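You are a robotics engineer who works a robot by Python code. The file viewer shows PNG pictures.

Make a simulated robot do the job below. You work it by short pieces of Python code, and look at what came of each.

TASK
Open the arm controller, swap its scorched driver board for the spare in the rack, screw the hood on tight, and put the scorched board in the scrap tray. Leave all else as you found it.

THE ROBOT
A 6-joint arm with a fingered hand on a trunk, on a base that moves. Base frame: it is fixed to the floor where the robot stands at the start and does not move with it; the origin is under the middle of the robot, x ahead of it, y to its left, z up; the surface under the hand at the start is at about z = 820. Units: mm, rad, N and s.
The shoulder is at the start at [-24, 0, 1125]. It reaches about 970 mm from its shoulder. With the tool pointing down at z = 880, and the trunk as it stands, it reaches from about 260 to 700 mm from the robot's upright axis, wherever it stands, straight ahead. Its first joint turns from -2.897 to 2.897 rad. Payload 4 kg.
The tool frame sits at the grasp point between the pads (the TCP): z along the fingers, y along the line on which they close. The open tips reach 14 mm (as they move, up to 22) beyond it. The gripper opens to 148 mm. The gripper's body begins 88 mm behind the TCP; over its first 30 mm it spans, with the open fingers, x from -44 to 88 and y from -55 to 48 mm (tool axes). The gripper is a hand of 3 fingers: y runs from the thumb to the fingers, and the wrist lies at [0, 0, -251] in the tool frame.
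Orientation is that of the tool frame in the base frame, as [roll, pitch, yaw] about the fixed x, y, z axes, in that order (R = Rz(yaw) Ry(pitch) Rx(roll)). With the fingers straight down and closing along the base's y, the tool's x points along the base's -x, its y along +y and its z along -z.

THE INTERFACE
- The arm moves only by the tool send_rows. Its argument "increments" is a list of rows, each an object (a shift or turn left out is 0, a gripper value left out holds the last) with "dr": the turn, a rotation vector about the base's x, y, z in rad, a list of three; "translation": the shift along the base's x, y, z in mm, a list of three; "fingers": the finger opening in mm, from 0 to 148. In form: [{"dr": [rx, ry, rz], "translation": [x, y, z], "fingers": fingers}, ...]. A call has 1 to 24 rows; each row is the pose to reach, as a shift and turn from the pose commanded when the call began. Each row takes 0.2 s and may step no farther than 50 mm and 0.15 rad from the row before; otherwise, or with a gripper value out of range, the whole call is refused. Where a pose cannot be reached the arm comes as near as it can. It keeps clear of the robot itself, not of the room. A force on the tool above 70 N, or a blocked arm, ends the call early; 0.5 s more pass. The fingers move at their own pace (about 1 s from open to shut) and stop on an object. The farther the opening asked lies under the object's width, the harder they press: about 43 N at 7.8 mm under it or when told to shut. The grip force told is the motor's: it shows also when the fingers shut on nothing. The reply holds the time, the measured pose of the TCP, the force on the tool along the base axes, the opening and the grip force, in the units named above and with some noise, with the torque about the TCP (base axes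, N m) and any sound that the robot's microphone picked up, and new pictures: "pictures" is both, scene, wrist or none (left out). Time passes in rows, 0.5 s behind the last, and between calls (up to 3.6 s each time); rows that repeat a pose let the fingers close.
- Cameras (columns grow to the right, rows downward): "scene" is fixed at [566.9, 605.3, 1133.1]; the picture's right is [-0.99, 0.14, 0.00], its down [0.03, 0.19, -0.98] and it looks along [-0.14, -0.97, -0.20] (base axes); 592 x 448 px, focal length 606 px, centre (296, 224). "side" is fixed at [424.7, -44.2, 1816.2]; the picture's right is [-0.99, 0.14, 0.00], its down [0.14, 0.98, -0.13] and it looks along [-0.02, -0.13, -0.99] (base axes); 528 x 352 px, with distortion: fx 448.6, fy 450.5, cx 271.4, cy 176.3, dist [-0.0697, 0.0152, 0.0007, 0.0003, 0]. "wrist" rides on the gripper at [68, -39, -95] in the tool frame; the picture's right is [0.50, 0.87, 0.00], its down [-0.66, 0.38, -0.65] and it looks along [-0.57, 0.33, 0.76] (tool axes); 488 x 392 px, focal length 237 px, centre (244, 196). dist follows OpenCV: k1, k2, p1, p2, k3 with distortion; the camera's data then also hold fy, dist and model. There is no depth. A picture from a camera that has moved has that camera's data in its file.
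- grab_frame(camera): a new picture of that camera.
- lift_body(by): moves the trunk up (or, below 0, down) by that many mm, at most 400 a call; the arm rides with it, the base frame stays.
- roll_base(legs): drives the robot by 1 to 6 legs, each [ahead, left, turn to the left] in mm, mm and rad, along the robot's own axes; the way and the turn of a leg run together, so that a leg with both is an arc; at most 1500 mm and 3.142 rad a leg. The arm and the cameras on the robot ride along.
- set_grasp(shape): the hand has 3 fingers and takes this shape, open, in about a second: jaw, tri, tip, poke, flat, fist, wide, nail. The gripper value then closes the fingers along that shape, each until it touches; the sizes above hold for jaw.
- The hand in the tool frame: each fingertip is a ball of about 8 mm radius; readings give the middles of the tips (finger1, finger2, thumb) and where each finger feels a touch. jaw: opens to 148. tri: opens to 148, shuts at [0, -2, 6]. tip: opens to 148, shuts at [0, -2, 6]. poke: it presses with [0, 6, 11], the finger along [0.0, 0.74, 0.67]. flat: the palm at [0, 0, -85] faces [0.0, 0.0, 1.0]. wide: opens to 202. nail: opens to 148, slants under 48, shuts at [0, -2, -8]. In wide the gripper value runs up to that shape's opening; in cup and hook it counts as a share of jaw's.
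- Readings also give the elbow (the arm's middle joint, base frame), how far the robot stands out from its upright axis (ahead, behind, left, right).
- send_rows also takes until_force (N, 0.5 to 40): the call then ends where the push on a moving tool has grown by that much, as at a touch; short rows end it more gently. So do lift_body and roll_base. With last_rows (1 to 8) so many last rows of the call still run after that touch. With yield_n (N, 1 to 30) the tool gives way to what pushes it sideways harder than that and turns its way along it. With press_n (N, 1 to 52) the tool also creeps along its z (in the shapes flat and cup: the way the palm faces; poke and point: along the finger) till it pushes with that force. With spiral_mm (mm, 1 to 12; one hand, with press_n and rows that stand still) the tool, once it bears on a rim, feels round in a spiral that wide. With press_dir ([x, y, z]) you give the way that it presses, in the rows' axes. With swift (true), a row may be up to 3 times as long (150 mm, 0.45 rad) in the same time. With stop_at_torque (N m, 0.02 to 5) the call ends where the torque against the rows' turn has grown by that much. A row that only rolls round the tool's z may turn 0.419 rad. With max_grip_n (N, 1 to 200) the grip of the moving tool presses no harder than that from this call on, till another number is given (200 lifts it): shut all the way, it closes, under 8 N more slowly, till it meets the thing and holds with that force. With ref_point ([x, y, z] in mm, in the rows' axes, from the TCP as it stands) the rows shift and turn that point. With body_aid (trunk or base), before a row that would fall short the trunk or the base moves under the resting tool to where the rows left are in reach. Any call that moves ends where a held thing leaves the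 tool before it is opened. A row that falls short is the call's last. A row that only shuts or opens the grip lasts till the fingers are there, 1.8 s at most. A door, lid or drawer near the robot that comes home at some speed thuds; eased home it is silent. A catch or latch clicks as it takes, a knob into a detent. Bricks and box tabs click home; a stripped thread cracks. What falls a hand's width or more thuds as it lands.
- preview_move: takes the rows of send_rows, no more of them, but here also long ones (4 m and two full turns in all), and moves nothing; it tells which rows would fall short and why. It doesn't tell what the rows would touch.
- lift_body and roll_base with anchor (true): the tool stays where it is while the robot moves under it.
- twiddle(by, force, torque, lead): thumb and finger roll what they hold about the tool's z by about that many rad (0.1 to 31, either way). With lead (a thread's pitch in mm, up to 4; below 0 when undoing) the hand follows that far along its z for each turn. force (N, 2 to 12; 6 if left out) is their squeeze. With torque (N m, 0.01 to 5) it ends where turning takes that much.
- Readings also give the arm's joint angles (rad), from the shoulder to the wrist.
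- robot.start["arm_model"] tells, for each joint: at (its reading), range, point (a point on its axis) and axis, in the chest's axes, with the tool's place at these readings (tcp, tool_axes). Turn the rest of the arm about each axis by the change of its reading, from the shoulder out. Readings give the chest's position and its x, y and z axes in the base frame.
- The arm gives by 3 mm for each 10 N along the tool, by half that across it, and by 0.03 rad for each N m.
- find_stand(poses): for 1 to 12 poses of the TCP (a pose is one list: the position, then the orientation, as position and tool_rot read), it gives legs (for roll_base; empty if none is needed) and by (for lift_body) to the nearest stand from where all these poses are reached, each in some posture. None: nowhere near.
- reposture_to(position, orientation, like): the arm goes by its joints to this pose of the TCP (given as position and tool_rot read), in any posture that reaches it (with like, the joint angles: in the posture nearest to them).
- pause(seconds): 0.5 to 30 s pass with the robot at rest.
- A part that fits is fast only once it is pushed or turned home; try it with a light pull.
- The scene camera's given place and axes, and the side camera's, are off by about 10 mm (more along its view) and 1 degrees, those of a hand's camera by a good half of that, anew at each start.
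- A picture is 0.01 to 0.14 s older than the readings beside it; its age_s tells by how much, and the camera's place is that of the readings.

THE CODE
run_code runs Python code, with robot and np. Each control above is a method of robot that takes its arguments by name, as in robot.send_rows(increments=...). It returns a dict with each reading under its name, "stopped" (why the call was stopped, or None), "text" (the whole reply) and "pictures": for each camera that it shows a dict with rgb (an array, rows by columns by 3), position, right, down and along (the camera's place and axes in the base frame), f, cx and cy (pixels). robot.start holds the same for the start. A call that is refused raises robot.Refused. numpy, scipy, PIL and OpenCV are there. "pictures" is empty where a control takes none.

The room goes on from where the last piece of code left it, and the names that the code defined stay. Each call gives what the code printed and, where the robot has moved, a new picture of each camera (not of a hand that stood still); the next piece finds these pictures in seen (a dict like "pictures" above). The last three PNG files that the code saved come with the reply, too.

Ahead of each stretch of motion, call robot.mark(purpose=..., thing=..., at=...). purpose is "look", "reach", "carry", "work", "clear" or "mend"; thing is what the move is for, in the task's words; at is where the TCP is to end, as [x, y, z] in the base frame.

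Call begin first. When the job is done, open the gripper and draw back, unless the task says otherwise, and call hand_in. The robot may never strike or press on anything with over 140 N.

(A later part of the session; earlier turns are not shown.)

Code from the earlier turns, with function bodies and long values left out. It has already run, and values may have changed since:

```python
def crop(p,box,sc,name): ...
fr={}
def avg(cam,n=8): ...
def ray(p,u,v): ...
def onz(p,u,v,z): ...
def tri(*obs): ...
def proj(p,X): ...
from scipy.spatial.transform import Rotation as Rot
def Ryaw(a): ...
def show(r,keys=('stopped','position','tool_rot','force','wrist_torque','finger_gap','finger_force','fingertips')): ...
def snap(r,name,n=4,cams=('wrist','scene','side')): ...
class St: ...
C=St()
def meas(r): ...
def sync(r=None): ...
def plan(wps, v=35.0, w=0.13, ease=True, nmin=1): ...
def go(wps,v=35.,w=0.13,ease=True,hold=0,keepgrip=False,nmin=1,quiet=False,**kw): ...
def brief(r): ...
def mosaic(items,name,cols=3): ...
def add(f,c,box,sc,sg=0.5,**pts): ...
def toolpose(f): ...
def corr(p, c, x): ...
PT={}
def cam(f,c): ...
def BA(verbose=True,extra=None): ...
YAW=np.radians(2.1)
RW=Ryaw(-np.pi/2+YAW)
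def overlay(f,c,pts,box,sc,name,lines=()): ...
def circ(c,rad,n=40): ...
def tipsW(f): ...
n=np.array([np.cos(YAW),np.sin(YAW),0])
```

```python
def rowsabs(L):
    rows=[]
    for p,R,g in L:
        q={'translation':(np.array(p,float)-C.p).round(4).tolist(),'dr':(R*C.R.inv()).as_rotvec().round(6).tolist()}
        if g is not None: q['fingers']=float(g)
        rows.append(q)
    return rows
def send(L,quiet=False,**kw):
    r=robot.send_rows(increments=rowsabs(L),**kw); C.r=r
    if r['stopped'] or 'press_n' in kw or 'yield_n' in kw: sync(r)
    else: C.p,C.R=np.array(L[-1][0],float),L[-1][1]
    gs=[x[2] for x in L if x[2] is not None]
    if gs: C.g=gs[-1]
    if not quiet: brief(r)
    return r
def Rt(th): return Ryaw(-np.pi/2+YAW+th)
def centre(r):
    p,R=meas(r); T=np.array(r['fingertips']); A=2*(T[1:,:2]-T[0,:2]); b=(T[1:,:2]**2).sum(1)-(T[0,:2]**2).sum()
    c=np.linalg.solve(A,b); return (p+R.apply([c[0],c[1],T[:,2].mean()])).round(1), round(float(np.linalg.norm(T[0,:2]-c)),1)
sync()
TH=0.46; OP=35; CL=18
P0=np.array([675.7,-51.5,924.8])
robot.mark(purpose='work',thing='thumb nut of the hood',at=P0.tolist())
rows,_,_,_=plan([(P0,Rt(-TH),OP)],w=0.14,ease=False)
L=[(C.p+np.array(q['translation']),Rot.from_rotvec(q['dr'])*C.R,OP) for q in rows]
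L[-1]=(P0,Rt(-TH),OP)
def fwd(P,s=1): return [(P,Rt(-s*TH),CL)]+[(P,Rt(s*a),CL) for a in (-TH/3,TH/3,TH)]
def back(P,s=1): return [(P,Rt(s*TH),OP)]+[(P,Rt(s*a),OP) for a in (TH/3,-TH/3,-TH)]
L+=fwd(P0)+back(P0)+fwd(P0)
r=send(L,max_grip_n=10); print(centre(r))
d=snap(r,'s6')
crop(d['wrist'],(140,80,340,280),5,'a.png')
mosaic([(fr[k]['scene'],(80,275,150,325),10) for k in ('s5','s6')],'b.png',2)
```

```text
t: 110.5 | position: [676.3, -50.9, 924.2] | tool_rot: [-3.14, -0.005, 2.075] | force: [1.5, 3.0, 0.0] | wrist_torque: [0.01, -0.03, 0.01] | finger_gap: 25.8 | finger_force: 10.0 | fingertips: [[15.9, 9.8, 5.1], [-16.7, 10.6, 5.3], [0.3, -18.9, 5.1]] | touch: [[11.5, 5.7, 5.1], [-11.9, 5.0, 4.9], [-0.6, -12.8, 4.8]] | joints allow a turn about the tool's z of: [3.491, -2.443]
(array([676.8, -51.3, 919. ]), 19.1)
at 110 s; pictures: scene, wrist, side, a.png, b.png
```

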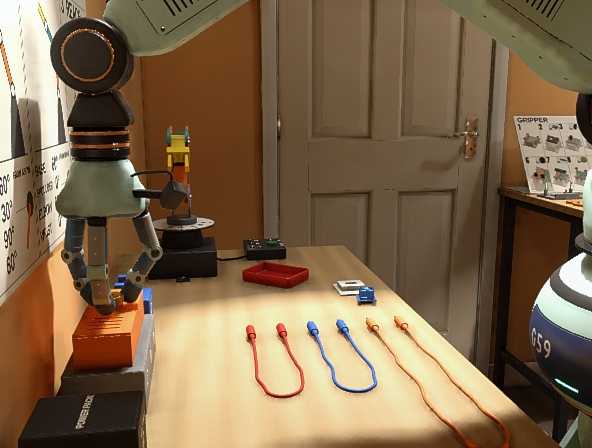

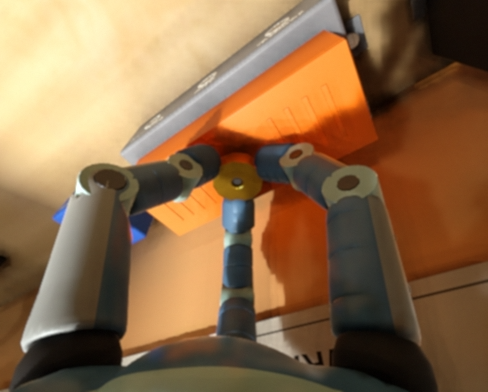

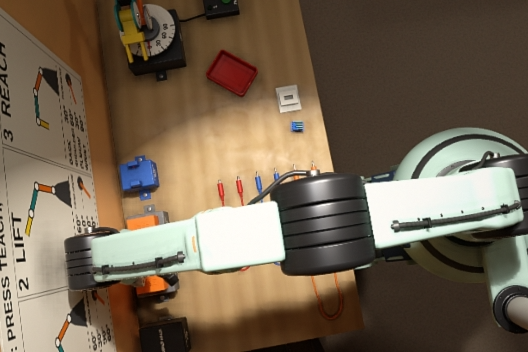

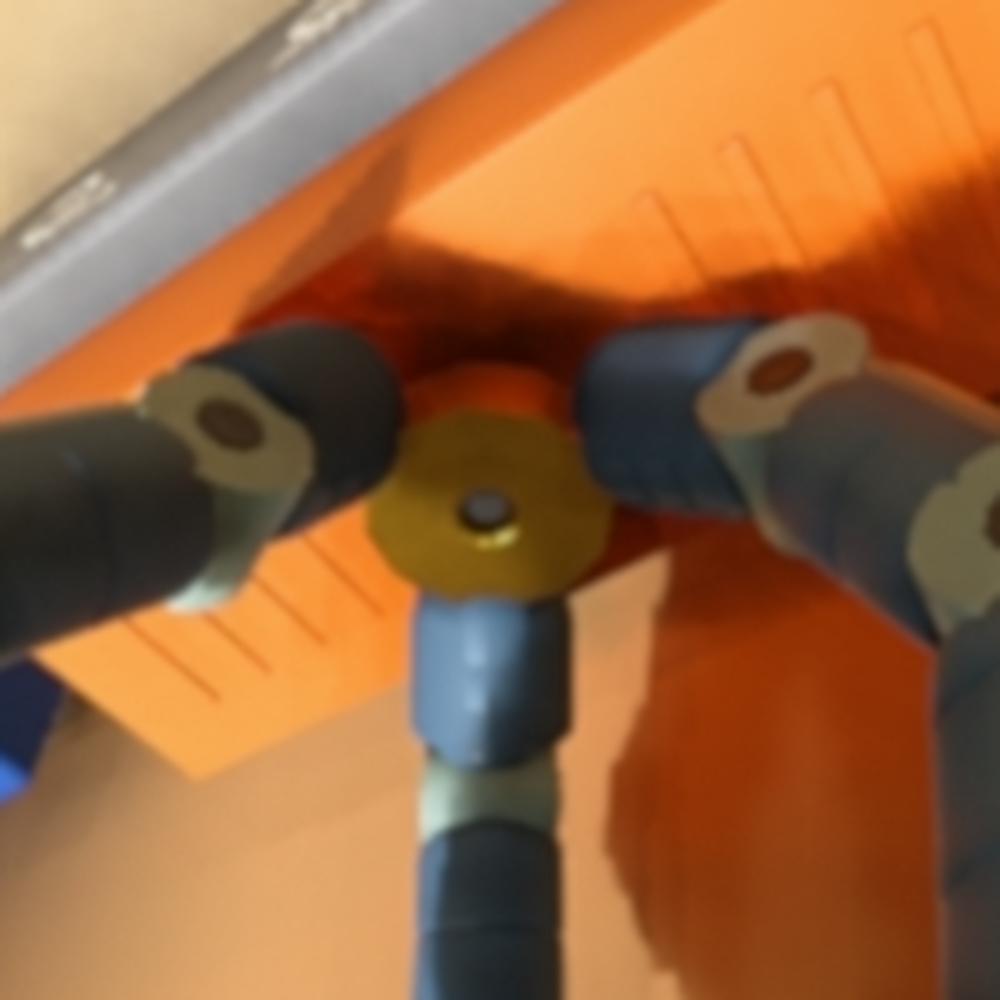

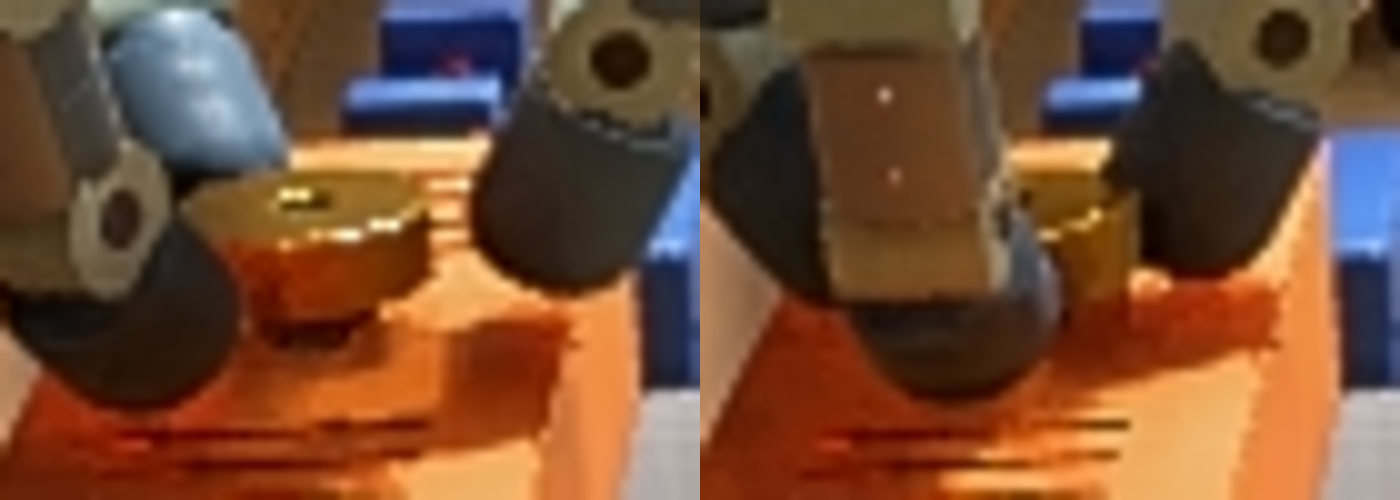

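```python
P0=np.array([676.0,-51.0,925.0]); nstroke=2
def undo3(P,pull=2.0):
    U=P+[0,0,pull]
    L=back(P)+fwd(P)+back(P)+fwd(P)+back(P)+[(P,Rt(-TH),CL)]+[(P+[0,0,pull*k],Rt(a),CL) for k,a in ((.33,-TH/3),(.66,TH/3),(1,TH))]
    return send(L,quiet=True)
try:
    r=undo3(P0); nstroke+=3; brief(r); print(centre(r))
except robot.Refused as e: print('refused',e)
d=snap(r,'s7')
mosaic([(fr[k]['wrist'],(190,140,290,220),8) for k in ('s6','s7')],'a.png',2)
mosaic([(fr[k]['scene'],(80,275,150,325),10) for k in ('s6','s7')],'b.png',2)
```

```text
t: 120.5 | position: [675.6, -52.0, 924.4] | tool_rot: [-3.14, 0.0, 2.073] | force: [-0.1, -0.2, -4.1] | wrist_torque: [-0.02, 0.0, -0.08] | finger_gap: 23.4 | finger_force: 9.7 | fingertips: [[16.9, 10.4, 4.8], [-15.8, 9.5, 4.8], [0.2, -17.8, 5.4]] | touch: [[12.2, 6.9, 5.3], [-10.3, 7.7, 4.6], [0.8, -13.3, 6.0]] | joints allow a turn about the tool's z of: [3.491, -2.443]
(array([676. , -50.9, 919.4]), 18.7)
at 121 s; pictures: scene, wrist, side, a.png, b.png
```

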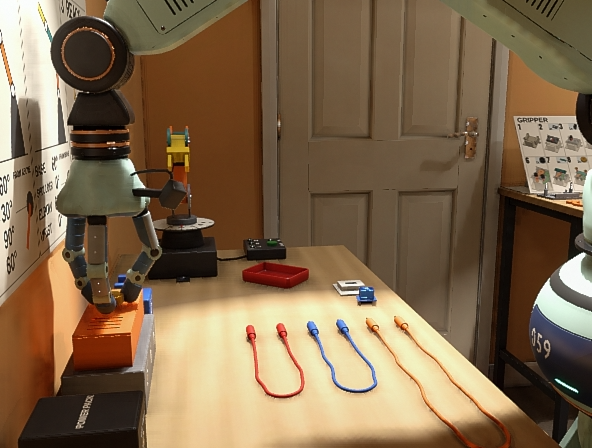

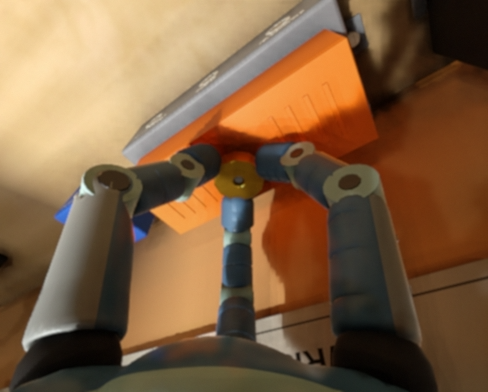

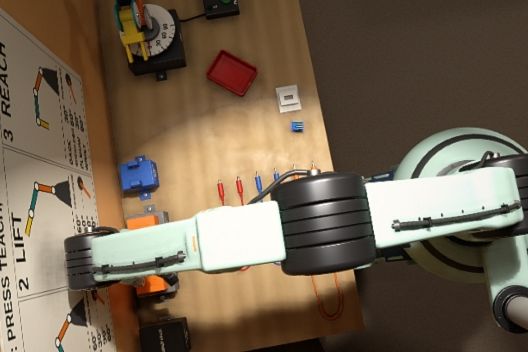

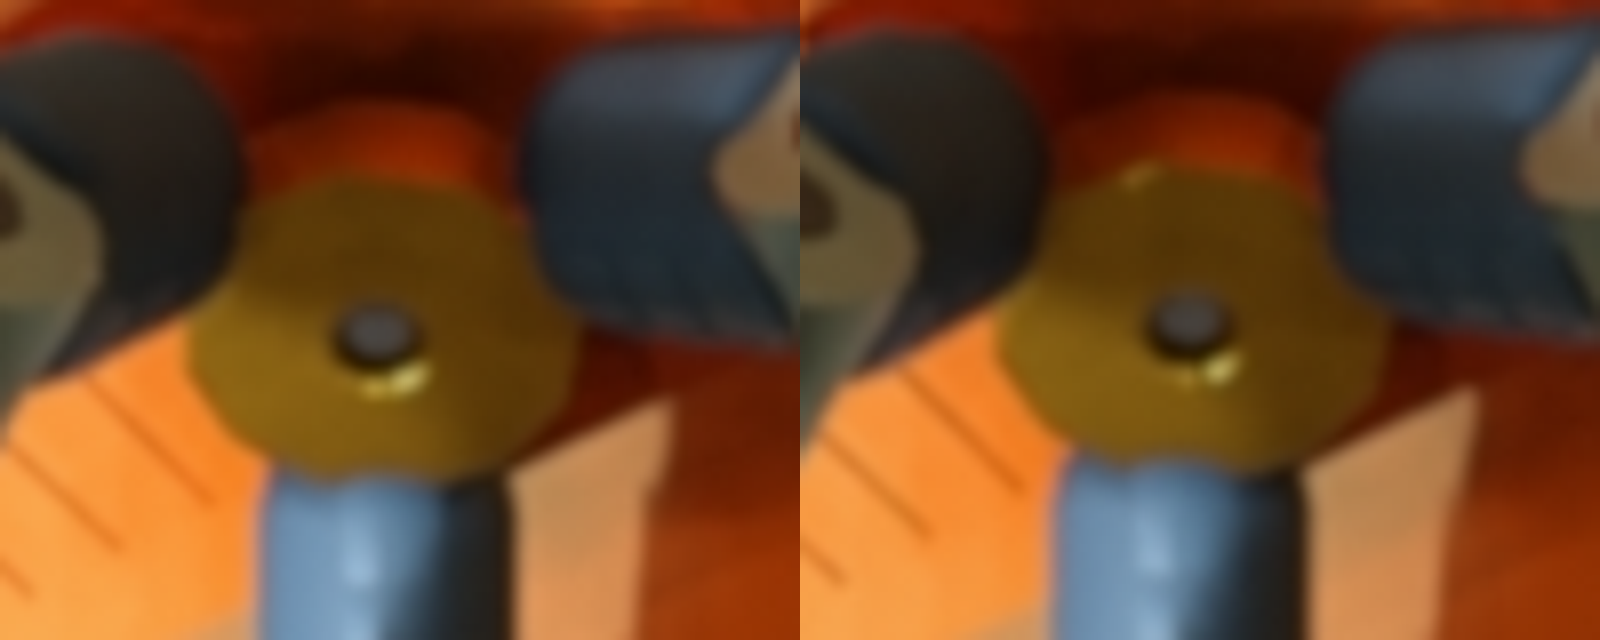

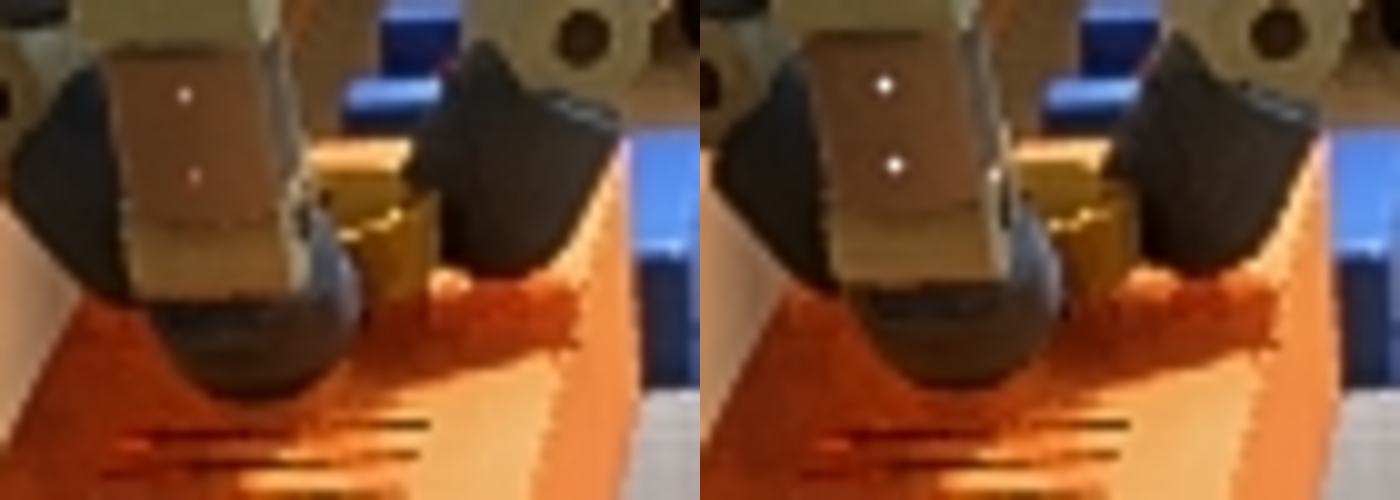

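```python
for i in range(6):
    P0[2]+=0.44
    r=undo3(P0); nstroke+=3
    print(nstroke,round(P0[2],2),r['stopped'],r['position'],r['force'],r['wrist_torque'],r['finger_gap'],centre(r),[l for l in r['text'].split('\n') if 'sound' in l or 'heard' in l])
    if r['stopped'] or r['force'][2]>-1.8: break
d=snap(r,'s8')
mosaic([(fr[k]['wrist'],(190,140,290,220),8) for k in ('s7','s8')],'a.png',2)
mosaic([(fr[k]['scene'],(80,275,150,325),10) for k in ('s7','s8')],'b.png',2)
```

```text
8 925.44 None [676.0, -51.8, 927.8] [-0.2, 0.2, -0.9] [0.01, 0.01, -0.02] 25.6 (array([676.2, -52. , 923. ]), 18.8) []
at 130 s; pictures: scene, wrist, side, a.png, b.png
```

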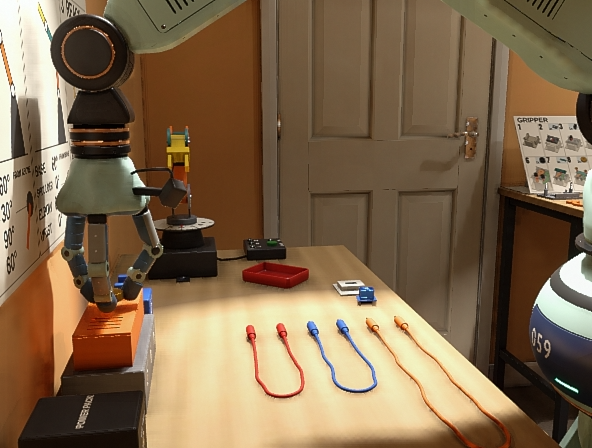

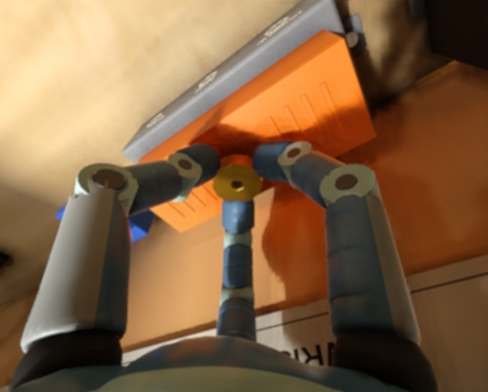

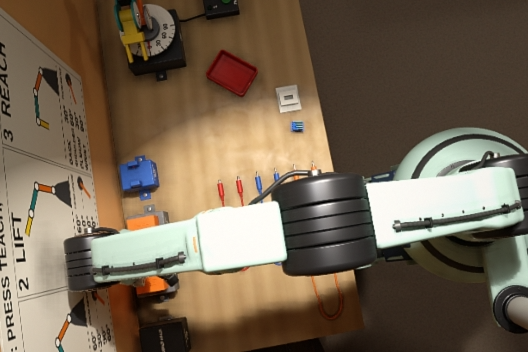

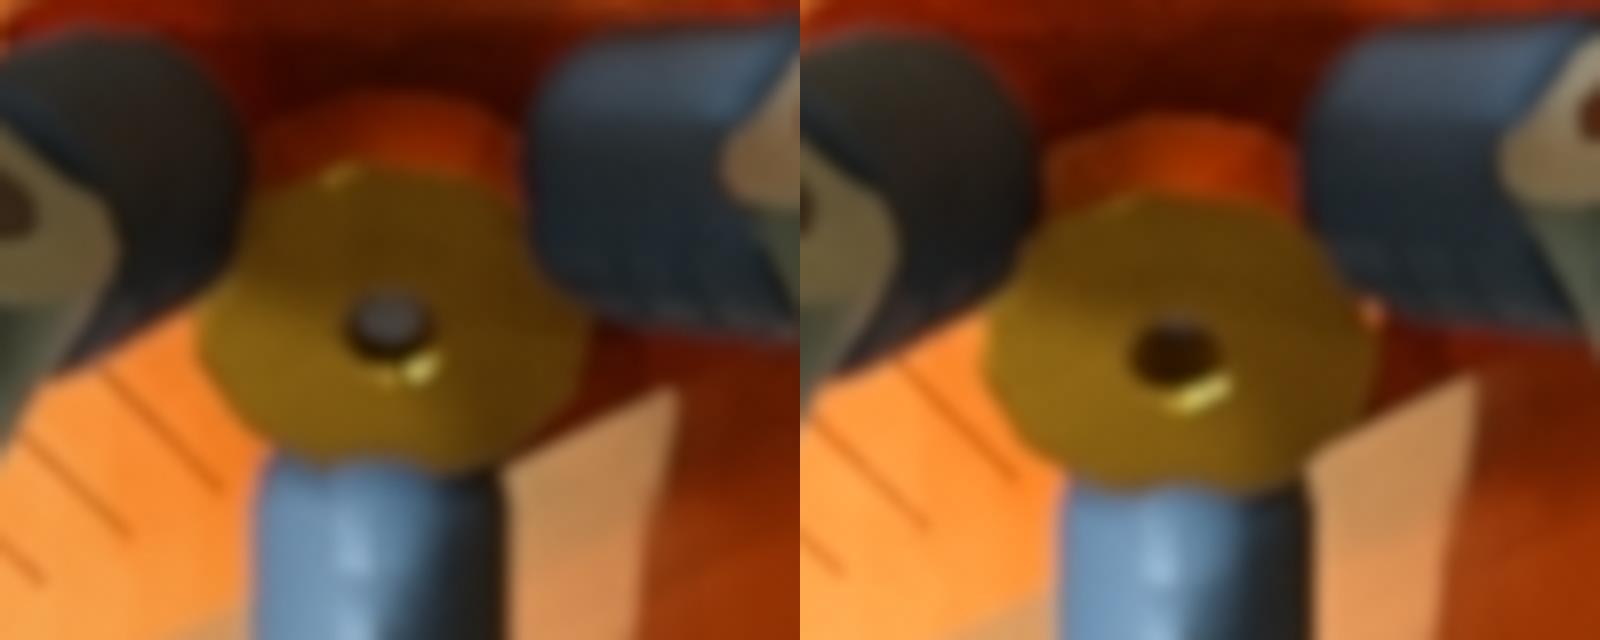

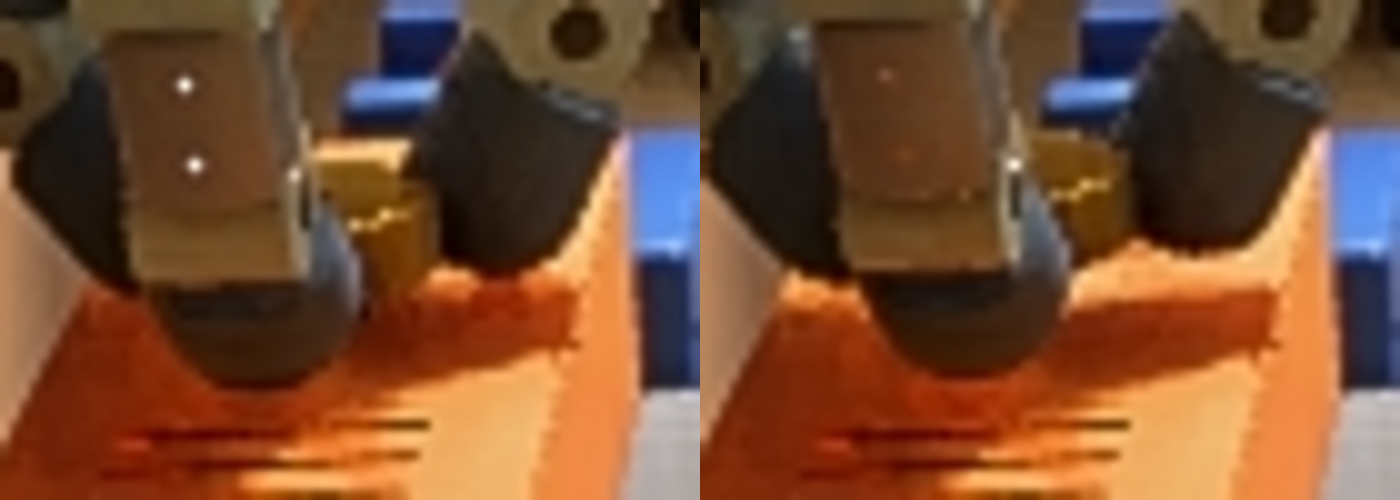

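```python
robot.mark(purpose='carry',thing='thumb nut of the hood',at=[578,-55,835])
r=go([(C.p+[0,0,16],None,None)],v=5,ease=False,until_force=4)
if not r['stopped']:
    r=go([([668,-51,957],None,None),([640,-52,957],None,None),([595,-54,925],None,None),([578,-55,880],None,None),([578,-55,846],None,None)],v=30)
d=snap(r,'s9')
crop(d['wrist'],(100,60,400,330),4,'a.png')
crop(d['scene'],(60,260,260,420),6,'b.png')
```

```text
t: 131.3 | position: [676.7, -51.9, 943.4] | tool_rot: [-3.139, 0.001, 2.065] | force: [-0.6, -0.7, -0.9] | wrist_torque: [0.02, 0.02, -0.01] | finger_gap: 25.8 | finger_force: 6.9 | fingertips: [[16.2, 9.3, 4.9], [-16.8, 9.3, 5.3], [0.1, -20.1, 4.8]] | touch: [[11.1, 6.5, 6.4], [-12.3, 6.8, 4.4], [-1.8, -13.5, 5.0]] | joints allow a turn about the tool's z of: [3.491, -2.443]
t: 133.4 | position: [577.5, -55.4, 846.6] | tool_rot: [-3.139, 0.001, 2.065] | force: [0.2, 0.8, -0.8] | wrist_torque: [0.0, 0.01, 0.0] | finger_gap: 25.8 | finger_force: 7.4 | fingertips: [[16.2, 9.3, 4.9], [-16.8, 9.3, 5.3], [0.1, -20.1, 4.8]] | touch: [[11.4, 6.8, 5.1], [-11.6, 7.3, 5.1], [-1.8, -14.1, 5.4]] | joints allow a turn about the tool's z of: [3.491, -2.443]
at 133 s; pictures: scene, wrist, side, a.png, b.png
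```

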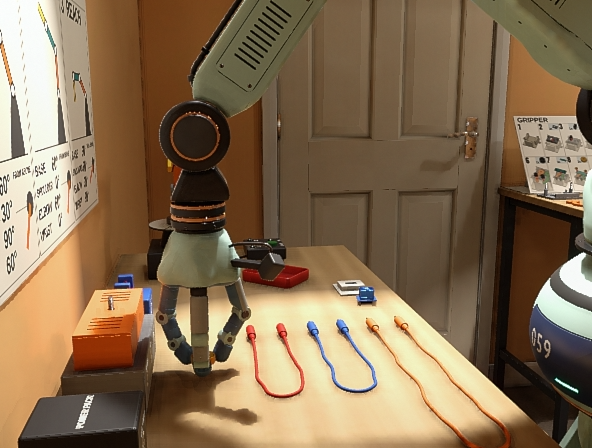

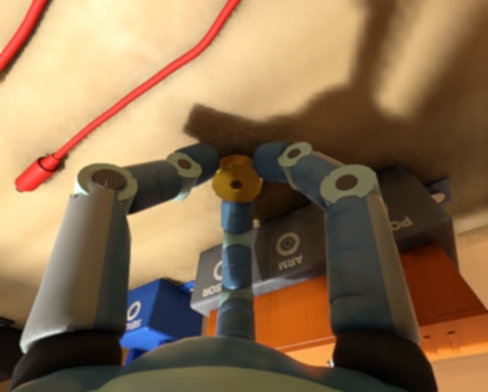

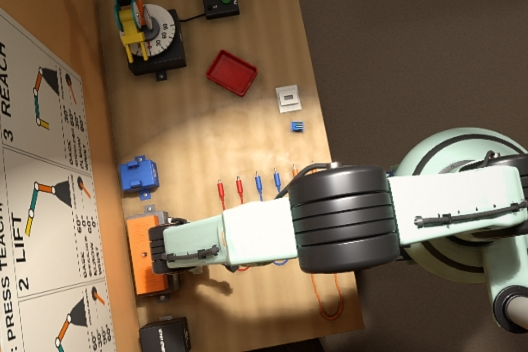

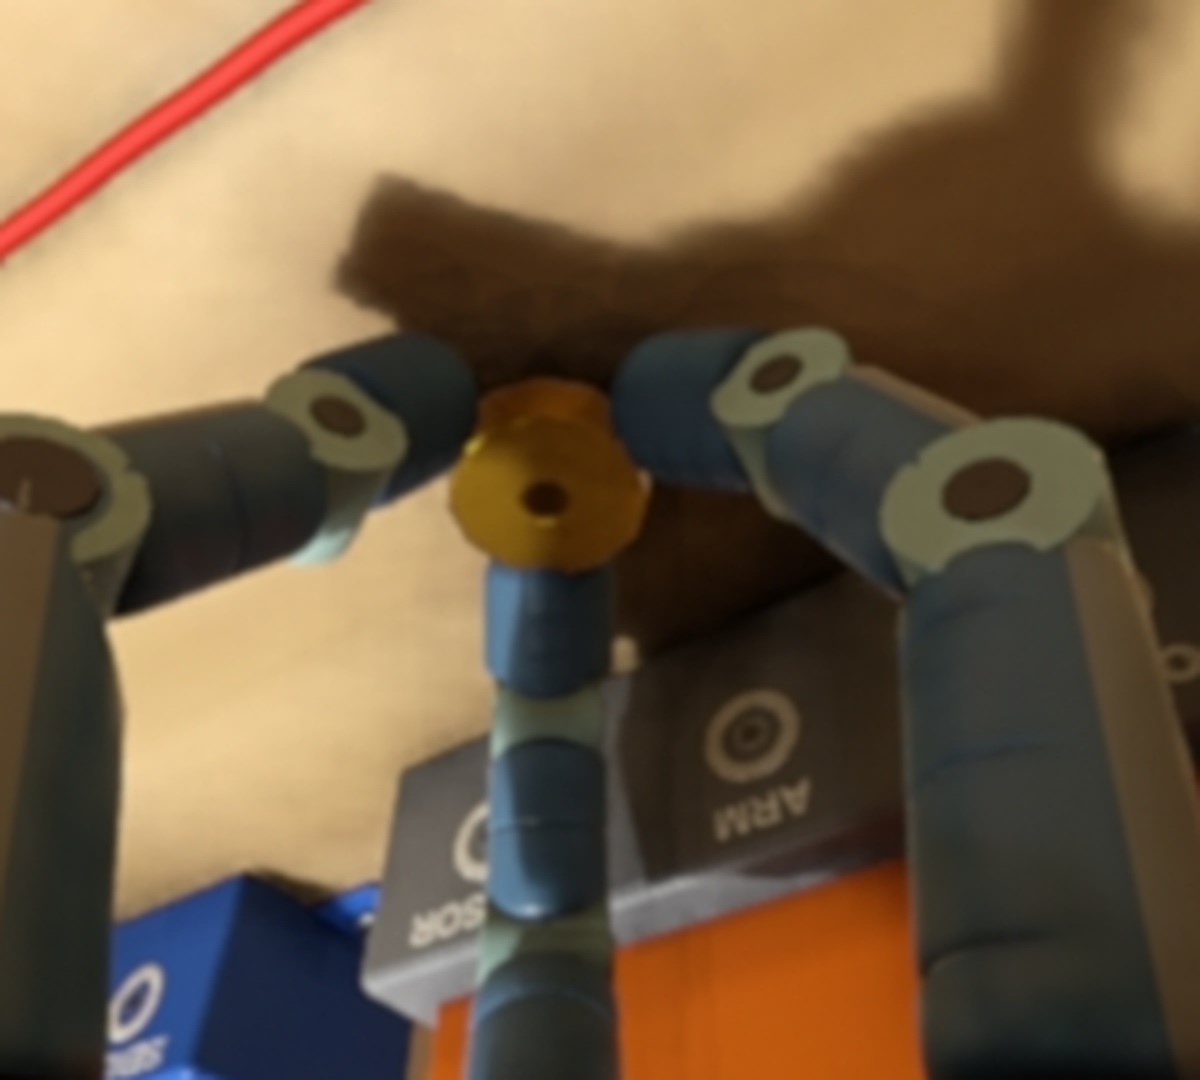

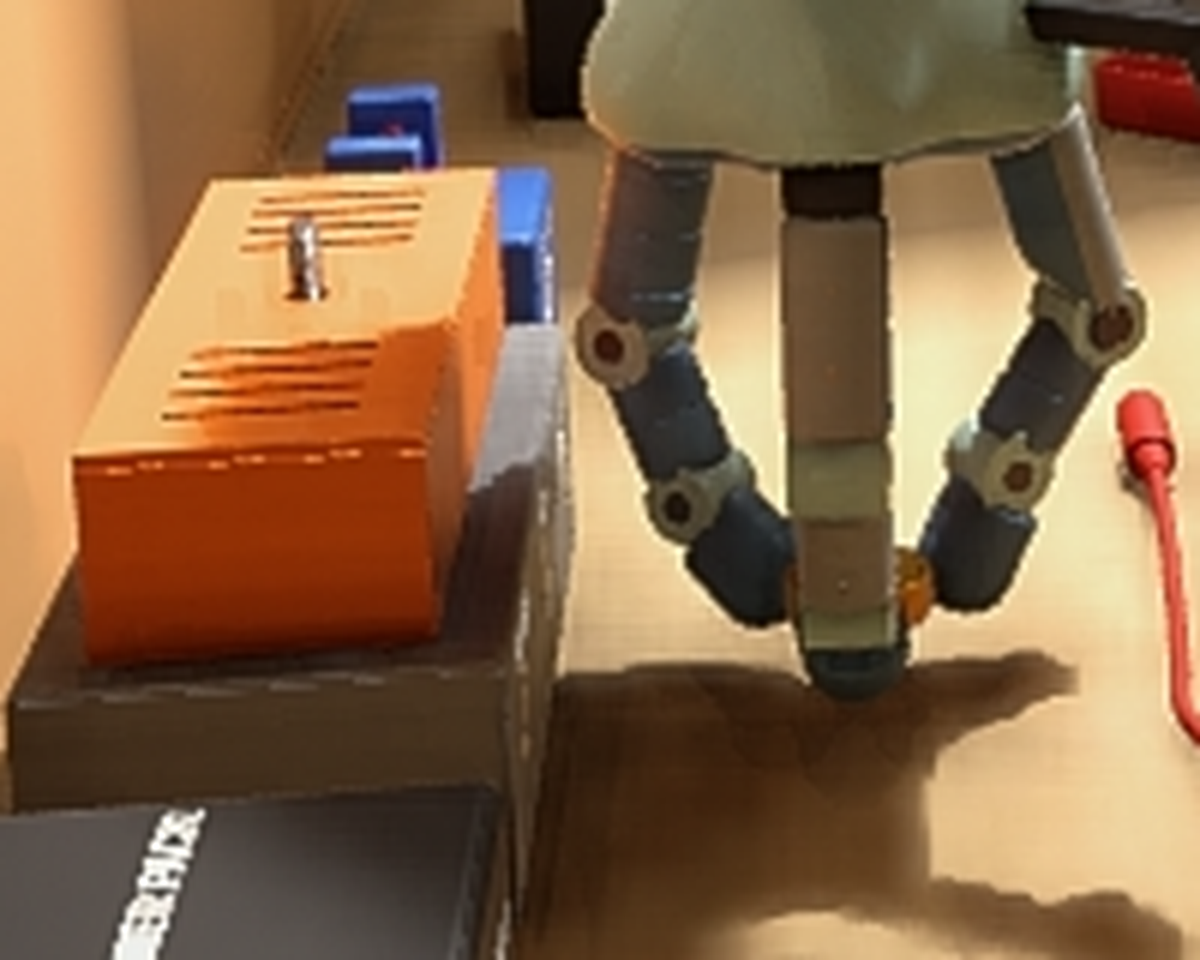

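```python
r=go([([571,-55,839],None,None),([571,-55,829],None,None)],v=3,ease=False,until_force=2.5)
d=snap(r,'s10')
crop(d['scene'],(160,320,260,400),10,'b.png')
crop(d['wrist'],(170,120,310,240),8,'a.png')
```

```text
t: 135.2 | position: [570.7, -55.5, 835.6] | tool_rot: [-3.139, 0.001, 2.065] | force: [0.2, 0.0, 0.5] | wrist_torque: [0.02, -0.01, -0.01] | finger_gap: 25.8 | finger_force: 8.3 | fingertips: [[15.2, 8.9, 4.6], [-16.8, 9.3, 5.3], [-0.7, -18.8, 4.6]] | touch: [[10.4, 8.1, 6.1], [-11.8, 6.9, 4.7], [-2.2, -14.4, 5.3]] | joints allow a turn about the tool's z of: [3.491, -2.443] | stopped in row 7: the force on the tool changed by as much as was asked; the commanded pose now lies on the row's line, as far along as the tool got
at 135 s; pictures: scene, wrist, side, b.png, a.png
```

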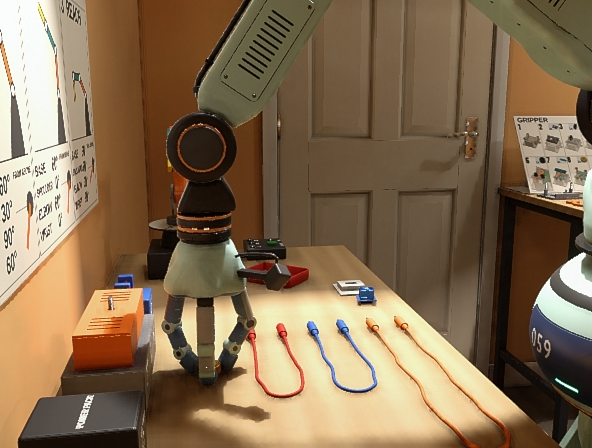

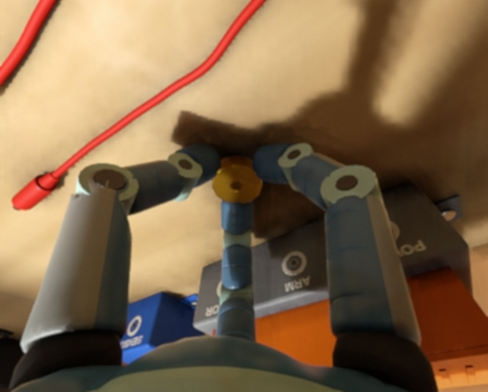

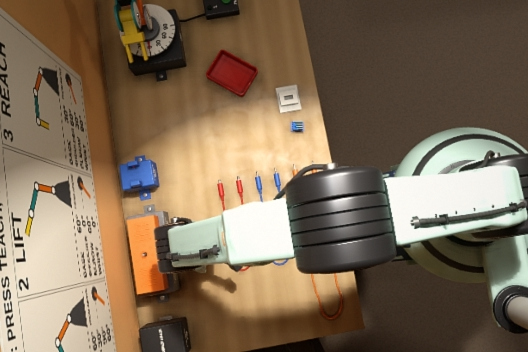

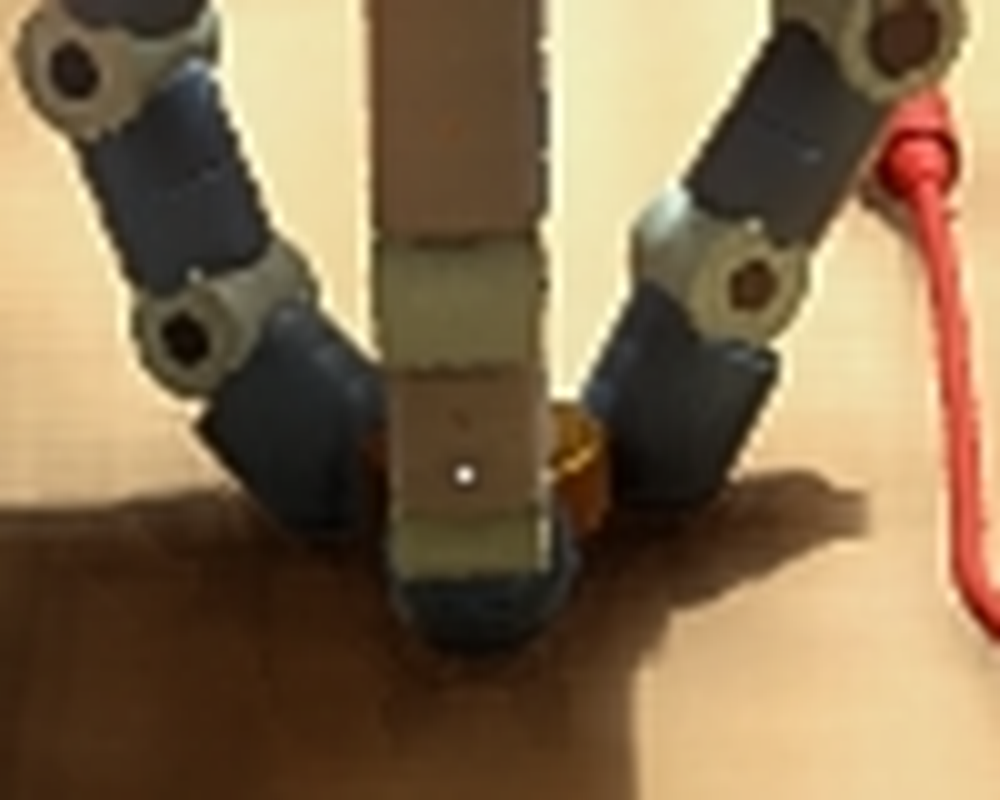

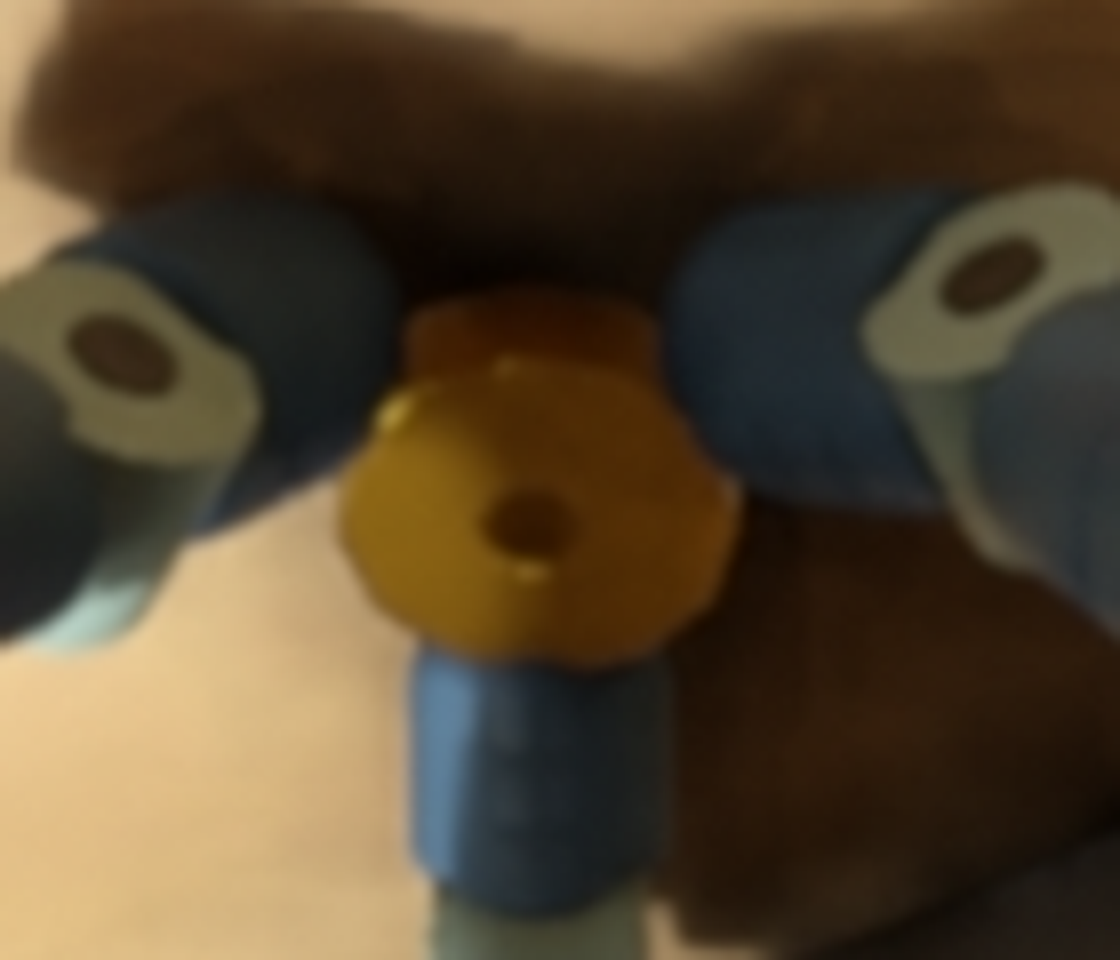

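```python
NUTP=np.array(r['position']); print(centre(r))
robot.mark(purpose='clear',thing='thumb nut of the hood',at=[571,-55,870])
r=send([(C.p+[0,0,0.3],C.R,38),(C.p+[0,0,3],C.R,38),(C.p+[0,0,14],C.R,38),(C.p+[0,0,34],C.R,42)],quiet=True)
ey=np.array([-np.sin(YAW),np.cos(YAW),0]); ex=np.array([np.cos(YAW),np.sin(YAW),0]); ez=np.array([0,0,1.])
RH=Rot.from_rotvec(-np.radians(4)*ey)*RW
HP=np.array([686.5,-50.9,901.])
robot.mark(purpose='reach',thing='hood',at=HP.tolist())
r=go([([595,-54,922],Rt(0.2),70),([640,-52,940],RH,96),([686.5,-50.9,936],RH,100)],v=30)
d=snap(r,'s11')
hood=[PT[k] for k in ('hFL','hFR','hNR','hNL','hFL')]
overlay('s11','wrist',tipsW('s11'),(0,0,488,392),3,'a.png',[hood])
overlay('s11','scene',tipsW('s11'),(20,130,260,420),4,'b.png',[hood])
```

```text
(array([570.9, -56.4, 830.8]), 18.5)
t: 139.1 | position: [687.5, -52.0, 934.3] | tool_rot: [3.071, -0.003, 1.613] | force: [0.0, -0.1, 0.3] | wrist_torque: [-0.02, -0.01, -0.01] | finger_gap: 98.9 | finger_force: 0.0 | fingertips: [[48.7, 27.9, 6.1], [-49.3, 29.0, 6.1], [0.0, -57.3, 6.5]] | joints allow a turn about the tool's z of: [2.967, -2.967]
at 139 s; pictures: scene, wrist, side, a.png, b.png
```

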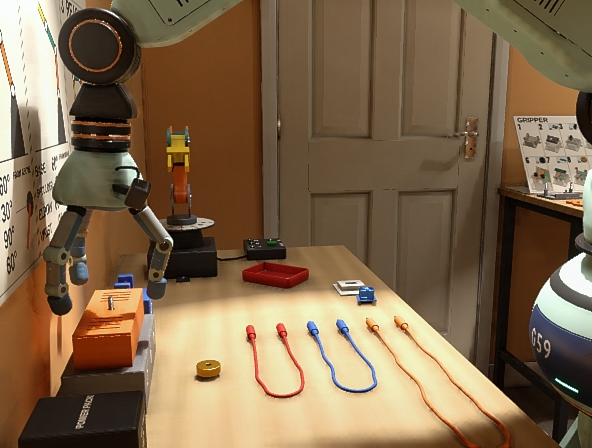

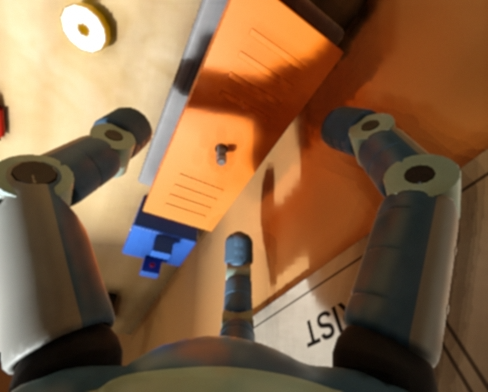

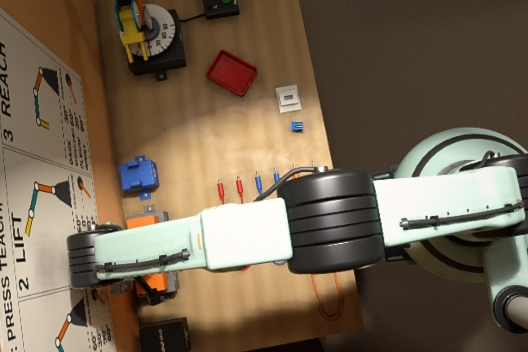

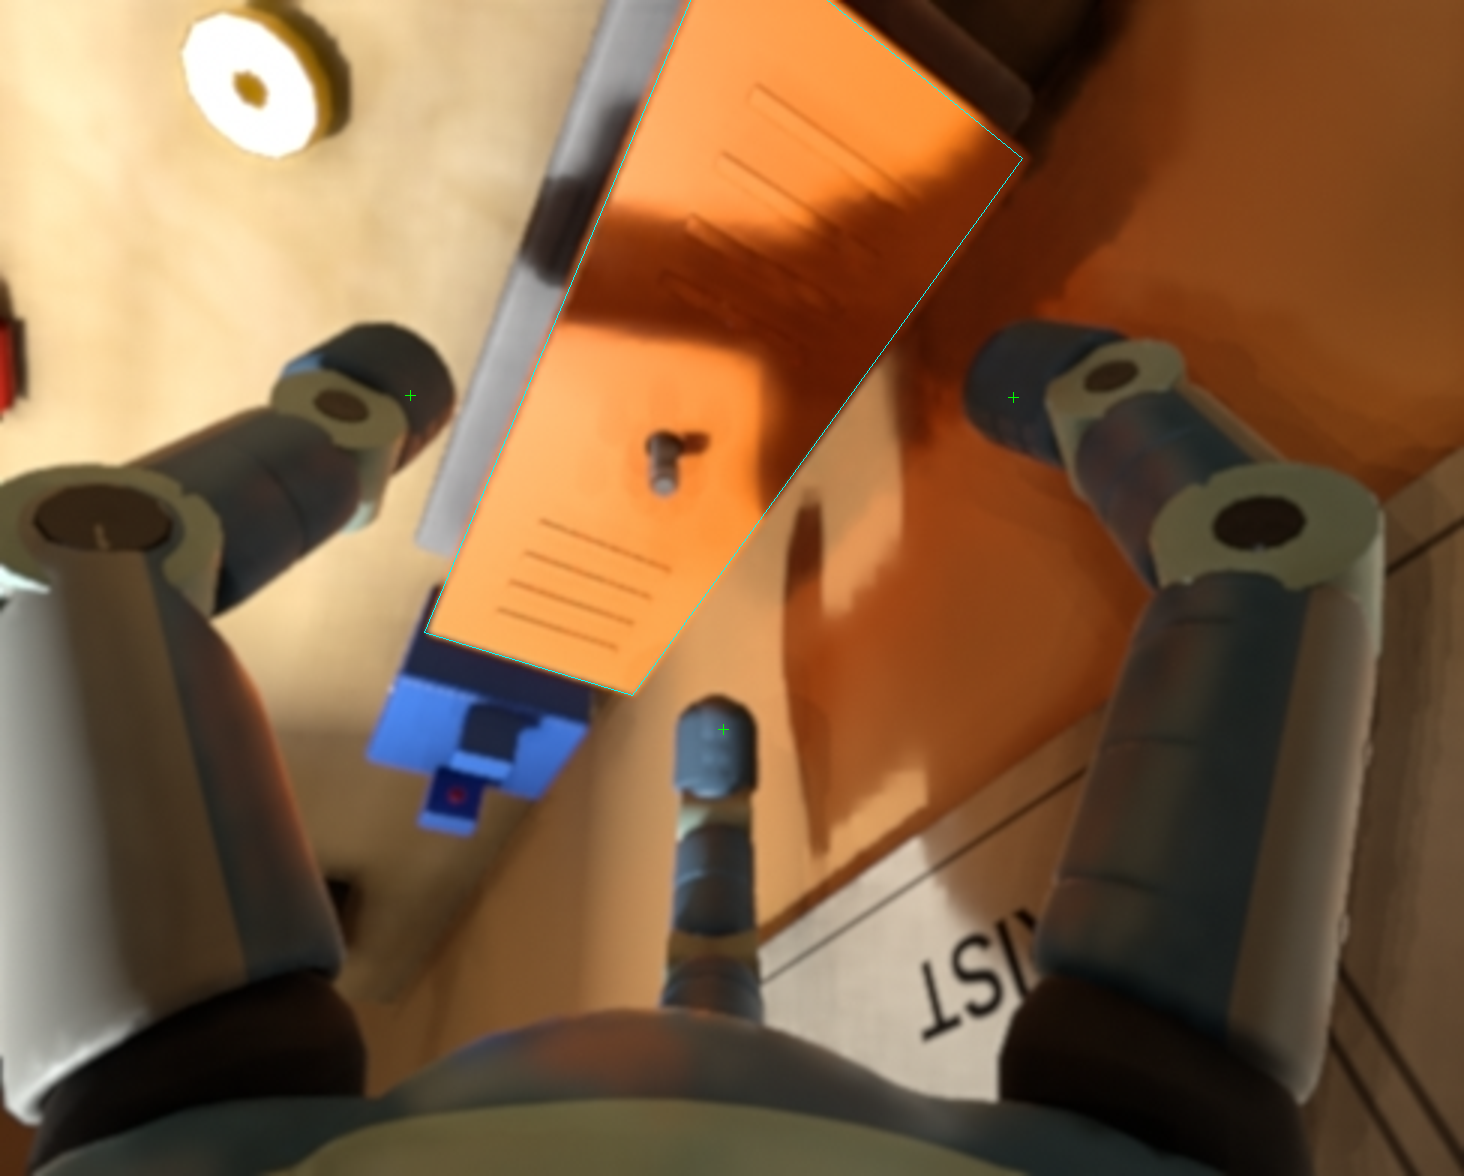

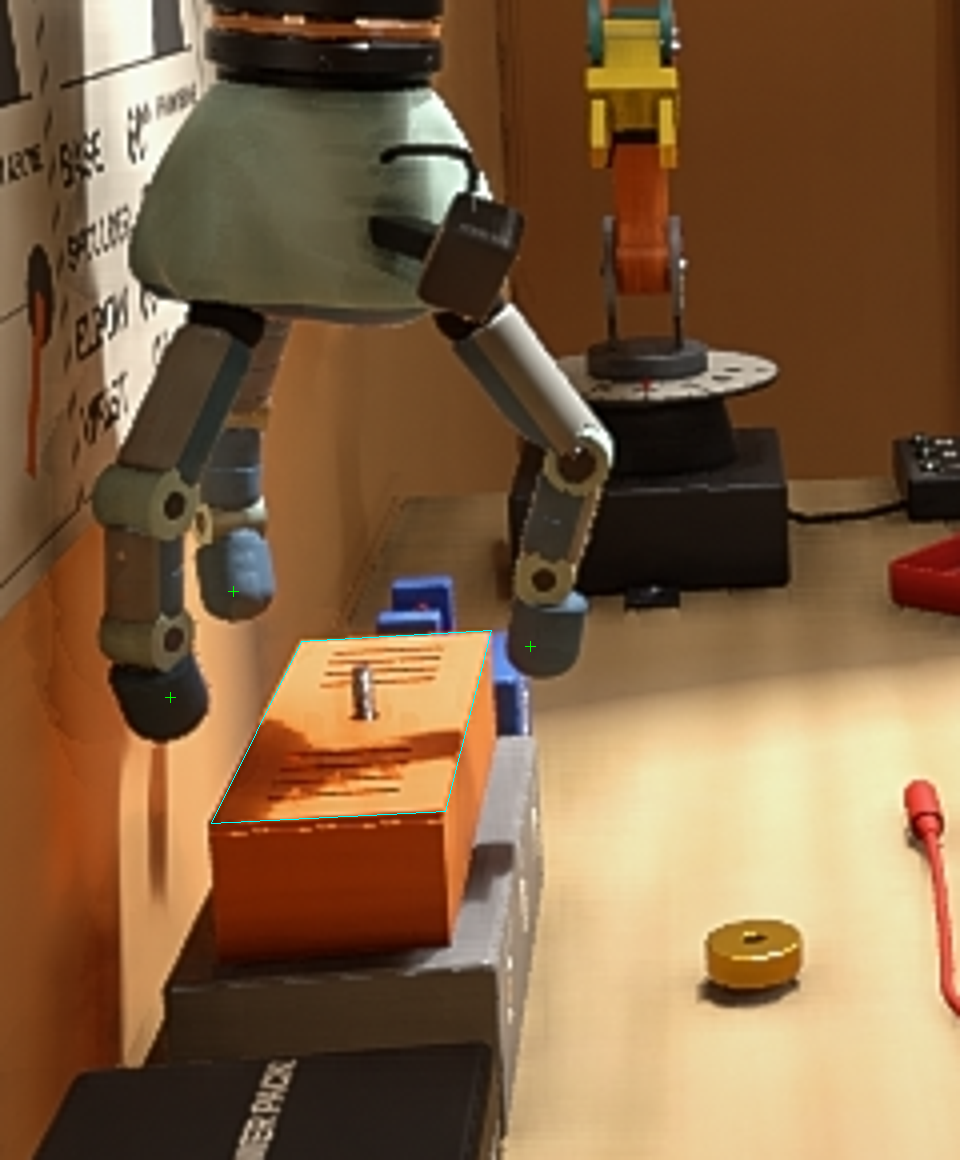

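```python
add('s11','wrist',(0,0),3,stud=(664,486),nutT=(250,88)); add('s11','scene',(20,130),4,stud=(362,668),nutT=(754,938))
r=go([([686,-50.9,902],RH,96)],v=9,until_force=5)
if not r['stopped']:
    r=send([(C.p,RH,60),(C.p,RH,60),(C.p,RH,60)],max_grip_n=14)
d=snap(r,'s12')
overlay('s12','wrist',tipsW('s12'),(0,0,488,392),3,'a.png',[hood])
overlay('s12','scene',tipsW('s12'),(20,130,260,420),4,'b.png',[hood])
```

```text
t: 141.1 | position: [686.2, -51.2, 900.9] | tool_rot: [3.068, -0.005, 1.615] | force: [-0.3, 0.3, 0.4] | wrist_torque: [0.0, 0.02, 0.01] | finger_gap: 95.6 | finger_force: 0.0 | fingertips: [[47.6, 28.2, 5.8], [-47.4, 28.5, 6.2], [-0.3, -56.5, 5.4]] | joints allow a turn about the tool's z of: [2.967, -2.967]
t: 142.6 | position: [688.9, -51.3, 900.6] | tool_rot: [3.068, -0.005, 1.615] | force: [1.8, 0.8, -0.6] | mean force: [0.36, 0.0, 0.14] | wrist_torque: [0.0, 0.01, 0.01] | finger_gap: 67.6 | finger_force: 14.4 | fingertips: [[30.3, 21.2, 4.4], [-30.0, 21.4, 4.6], [-0.1, -44.9, 5.7]] | touch: [[30.1, 16.1, 5.2], [-29.5, 15.8, 5.6], [0.7, -40.1, 6.3]] | joints allow a turn about the tool's z of: [2.967, -2.967]
at 143 s; pictures: scene, wrist, side, a.png, b.png
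```

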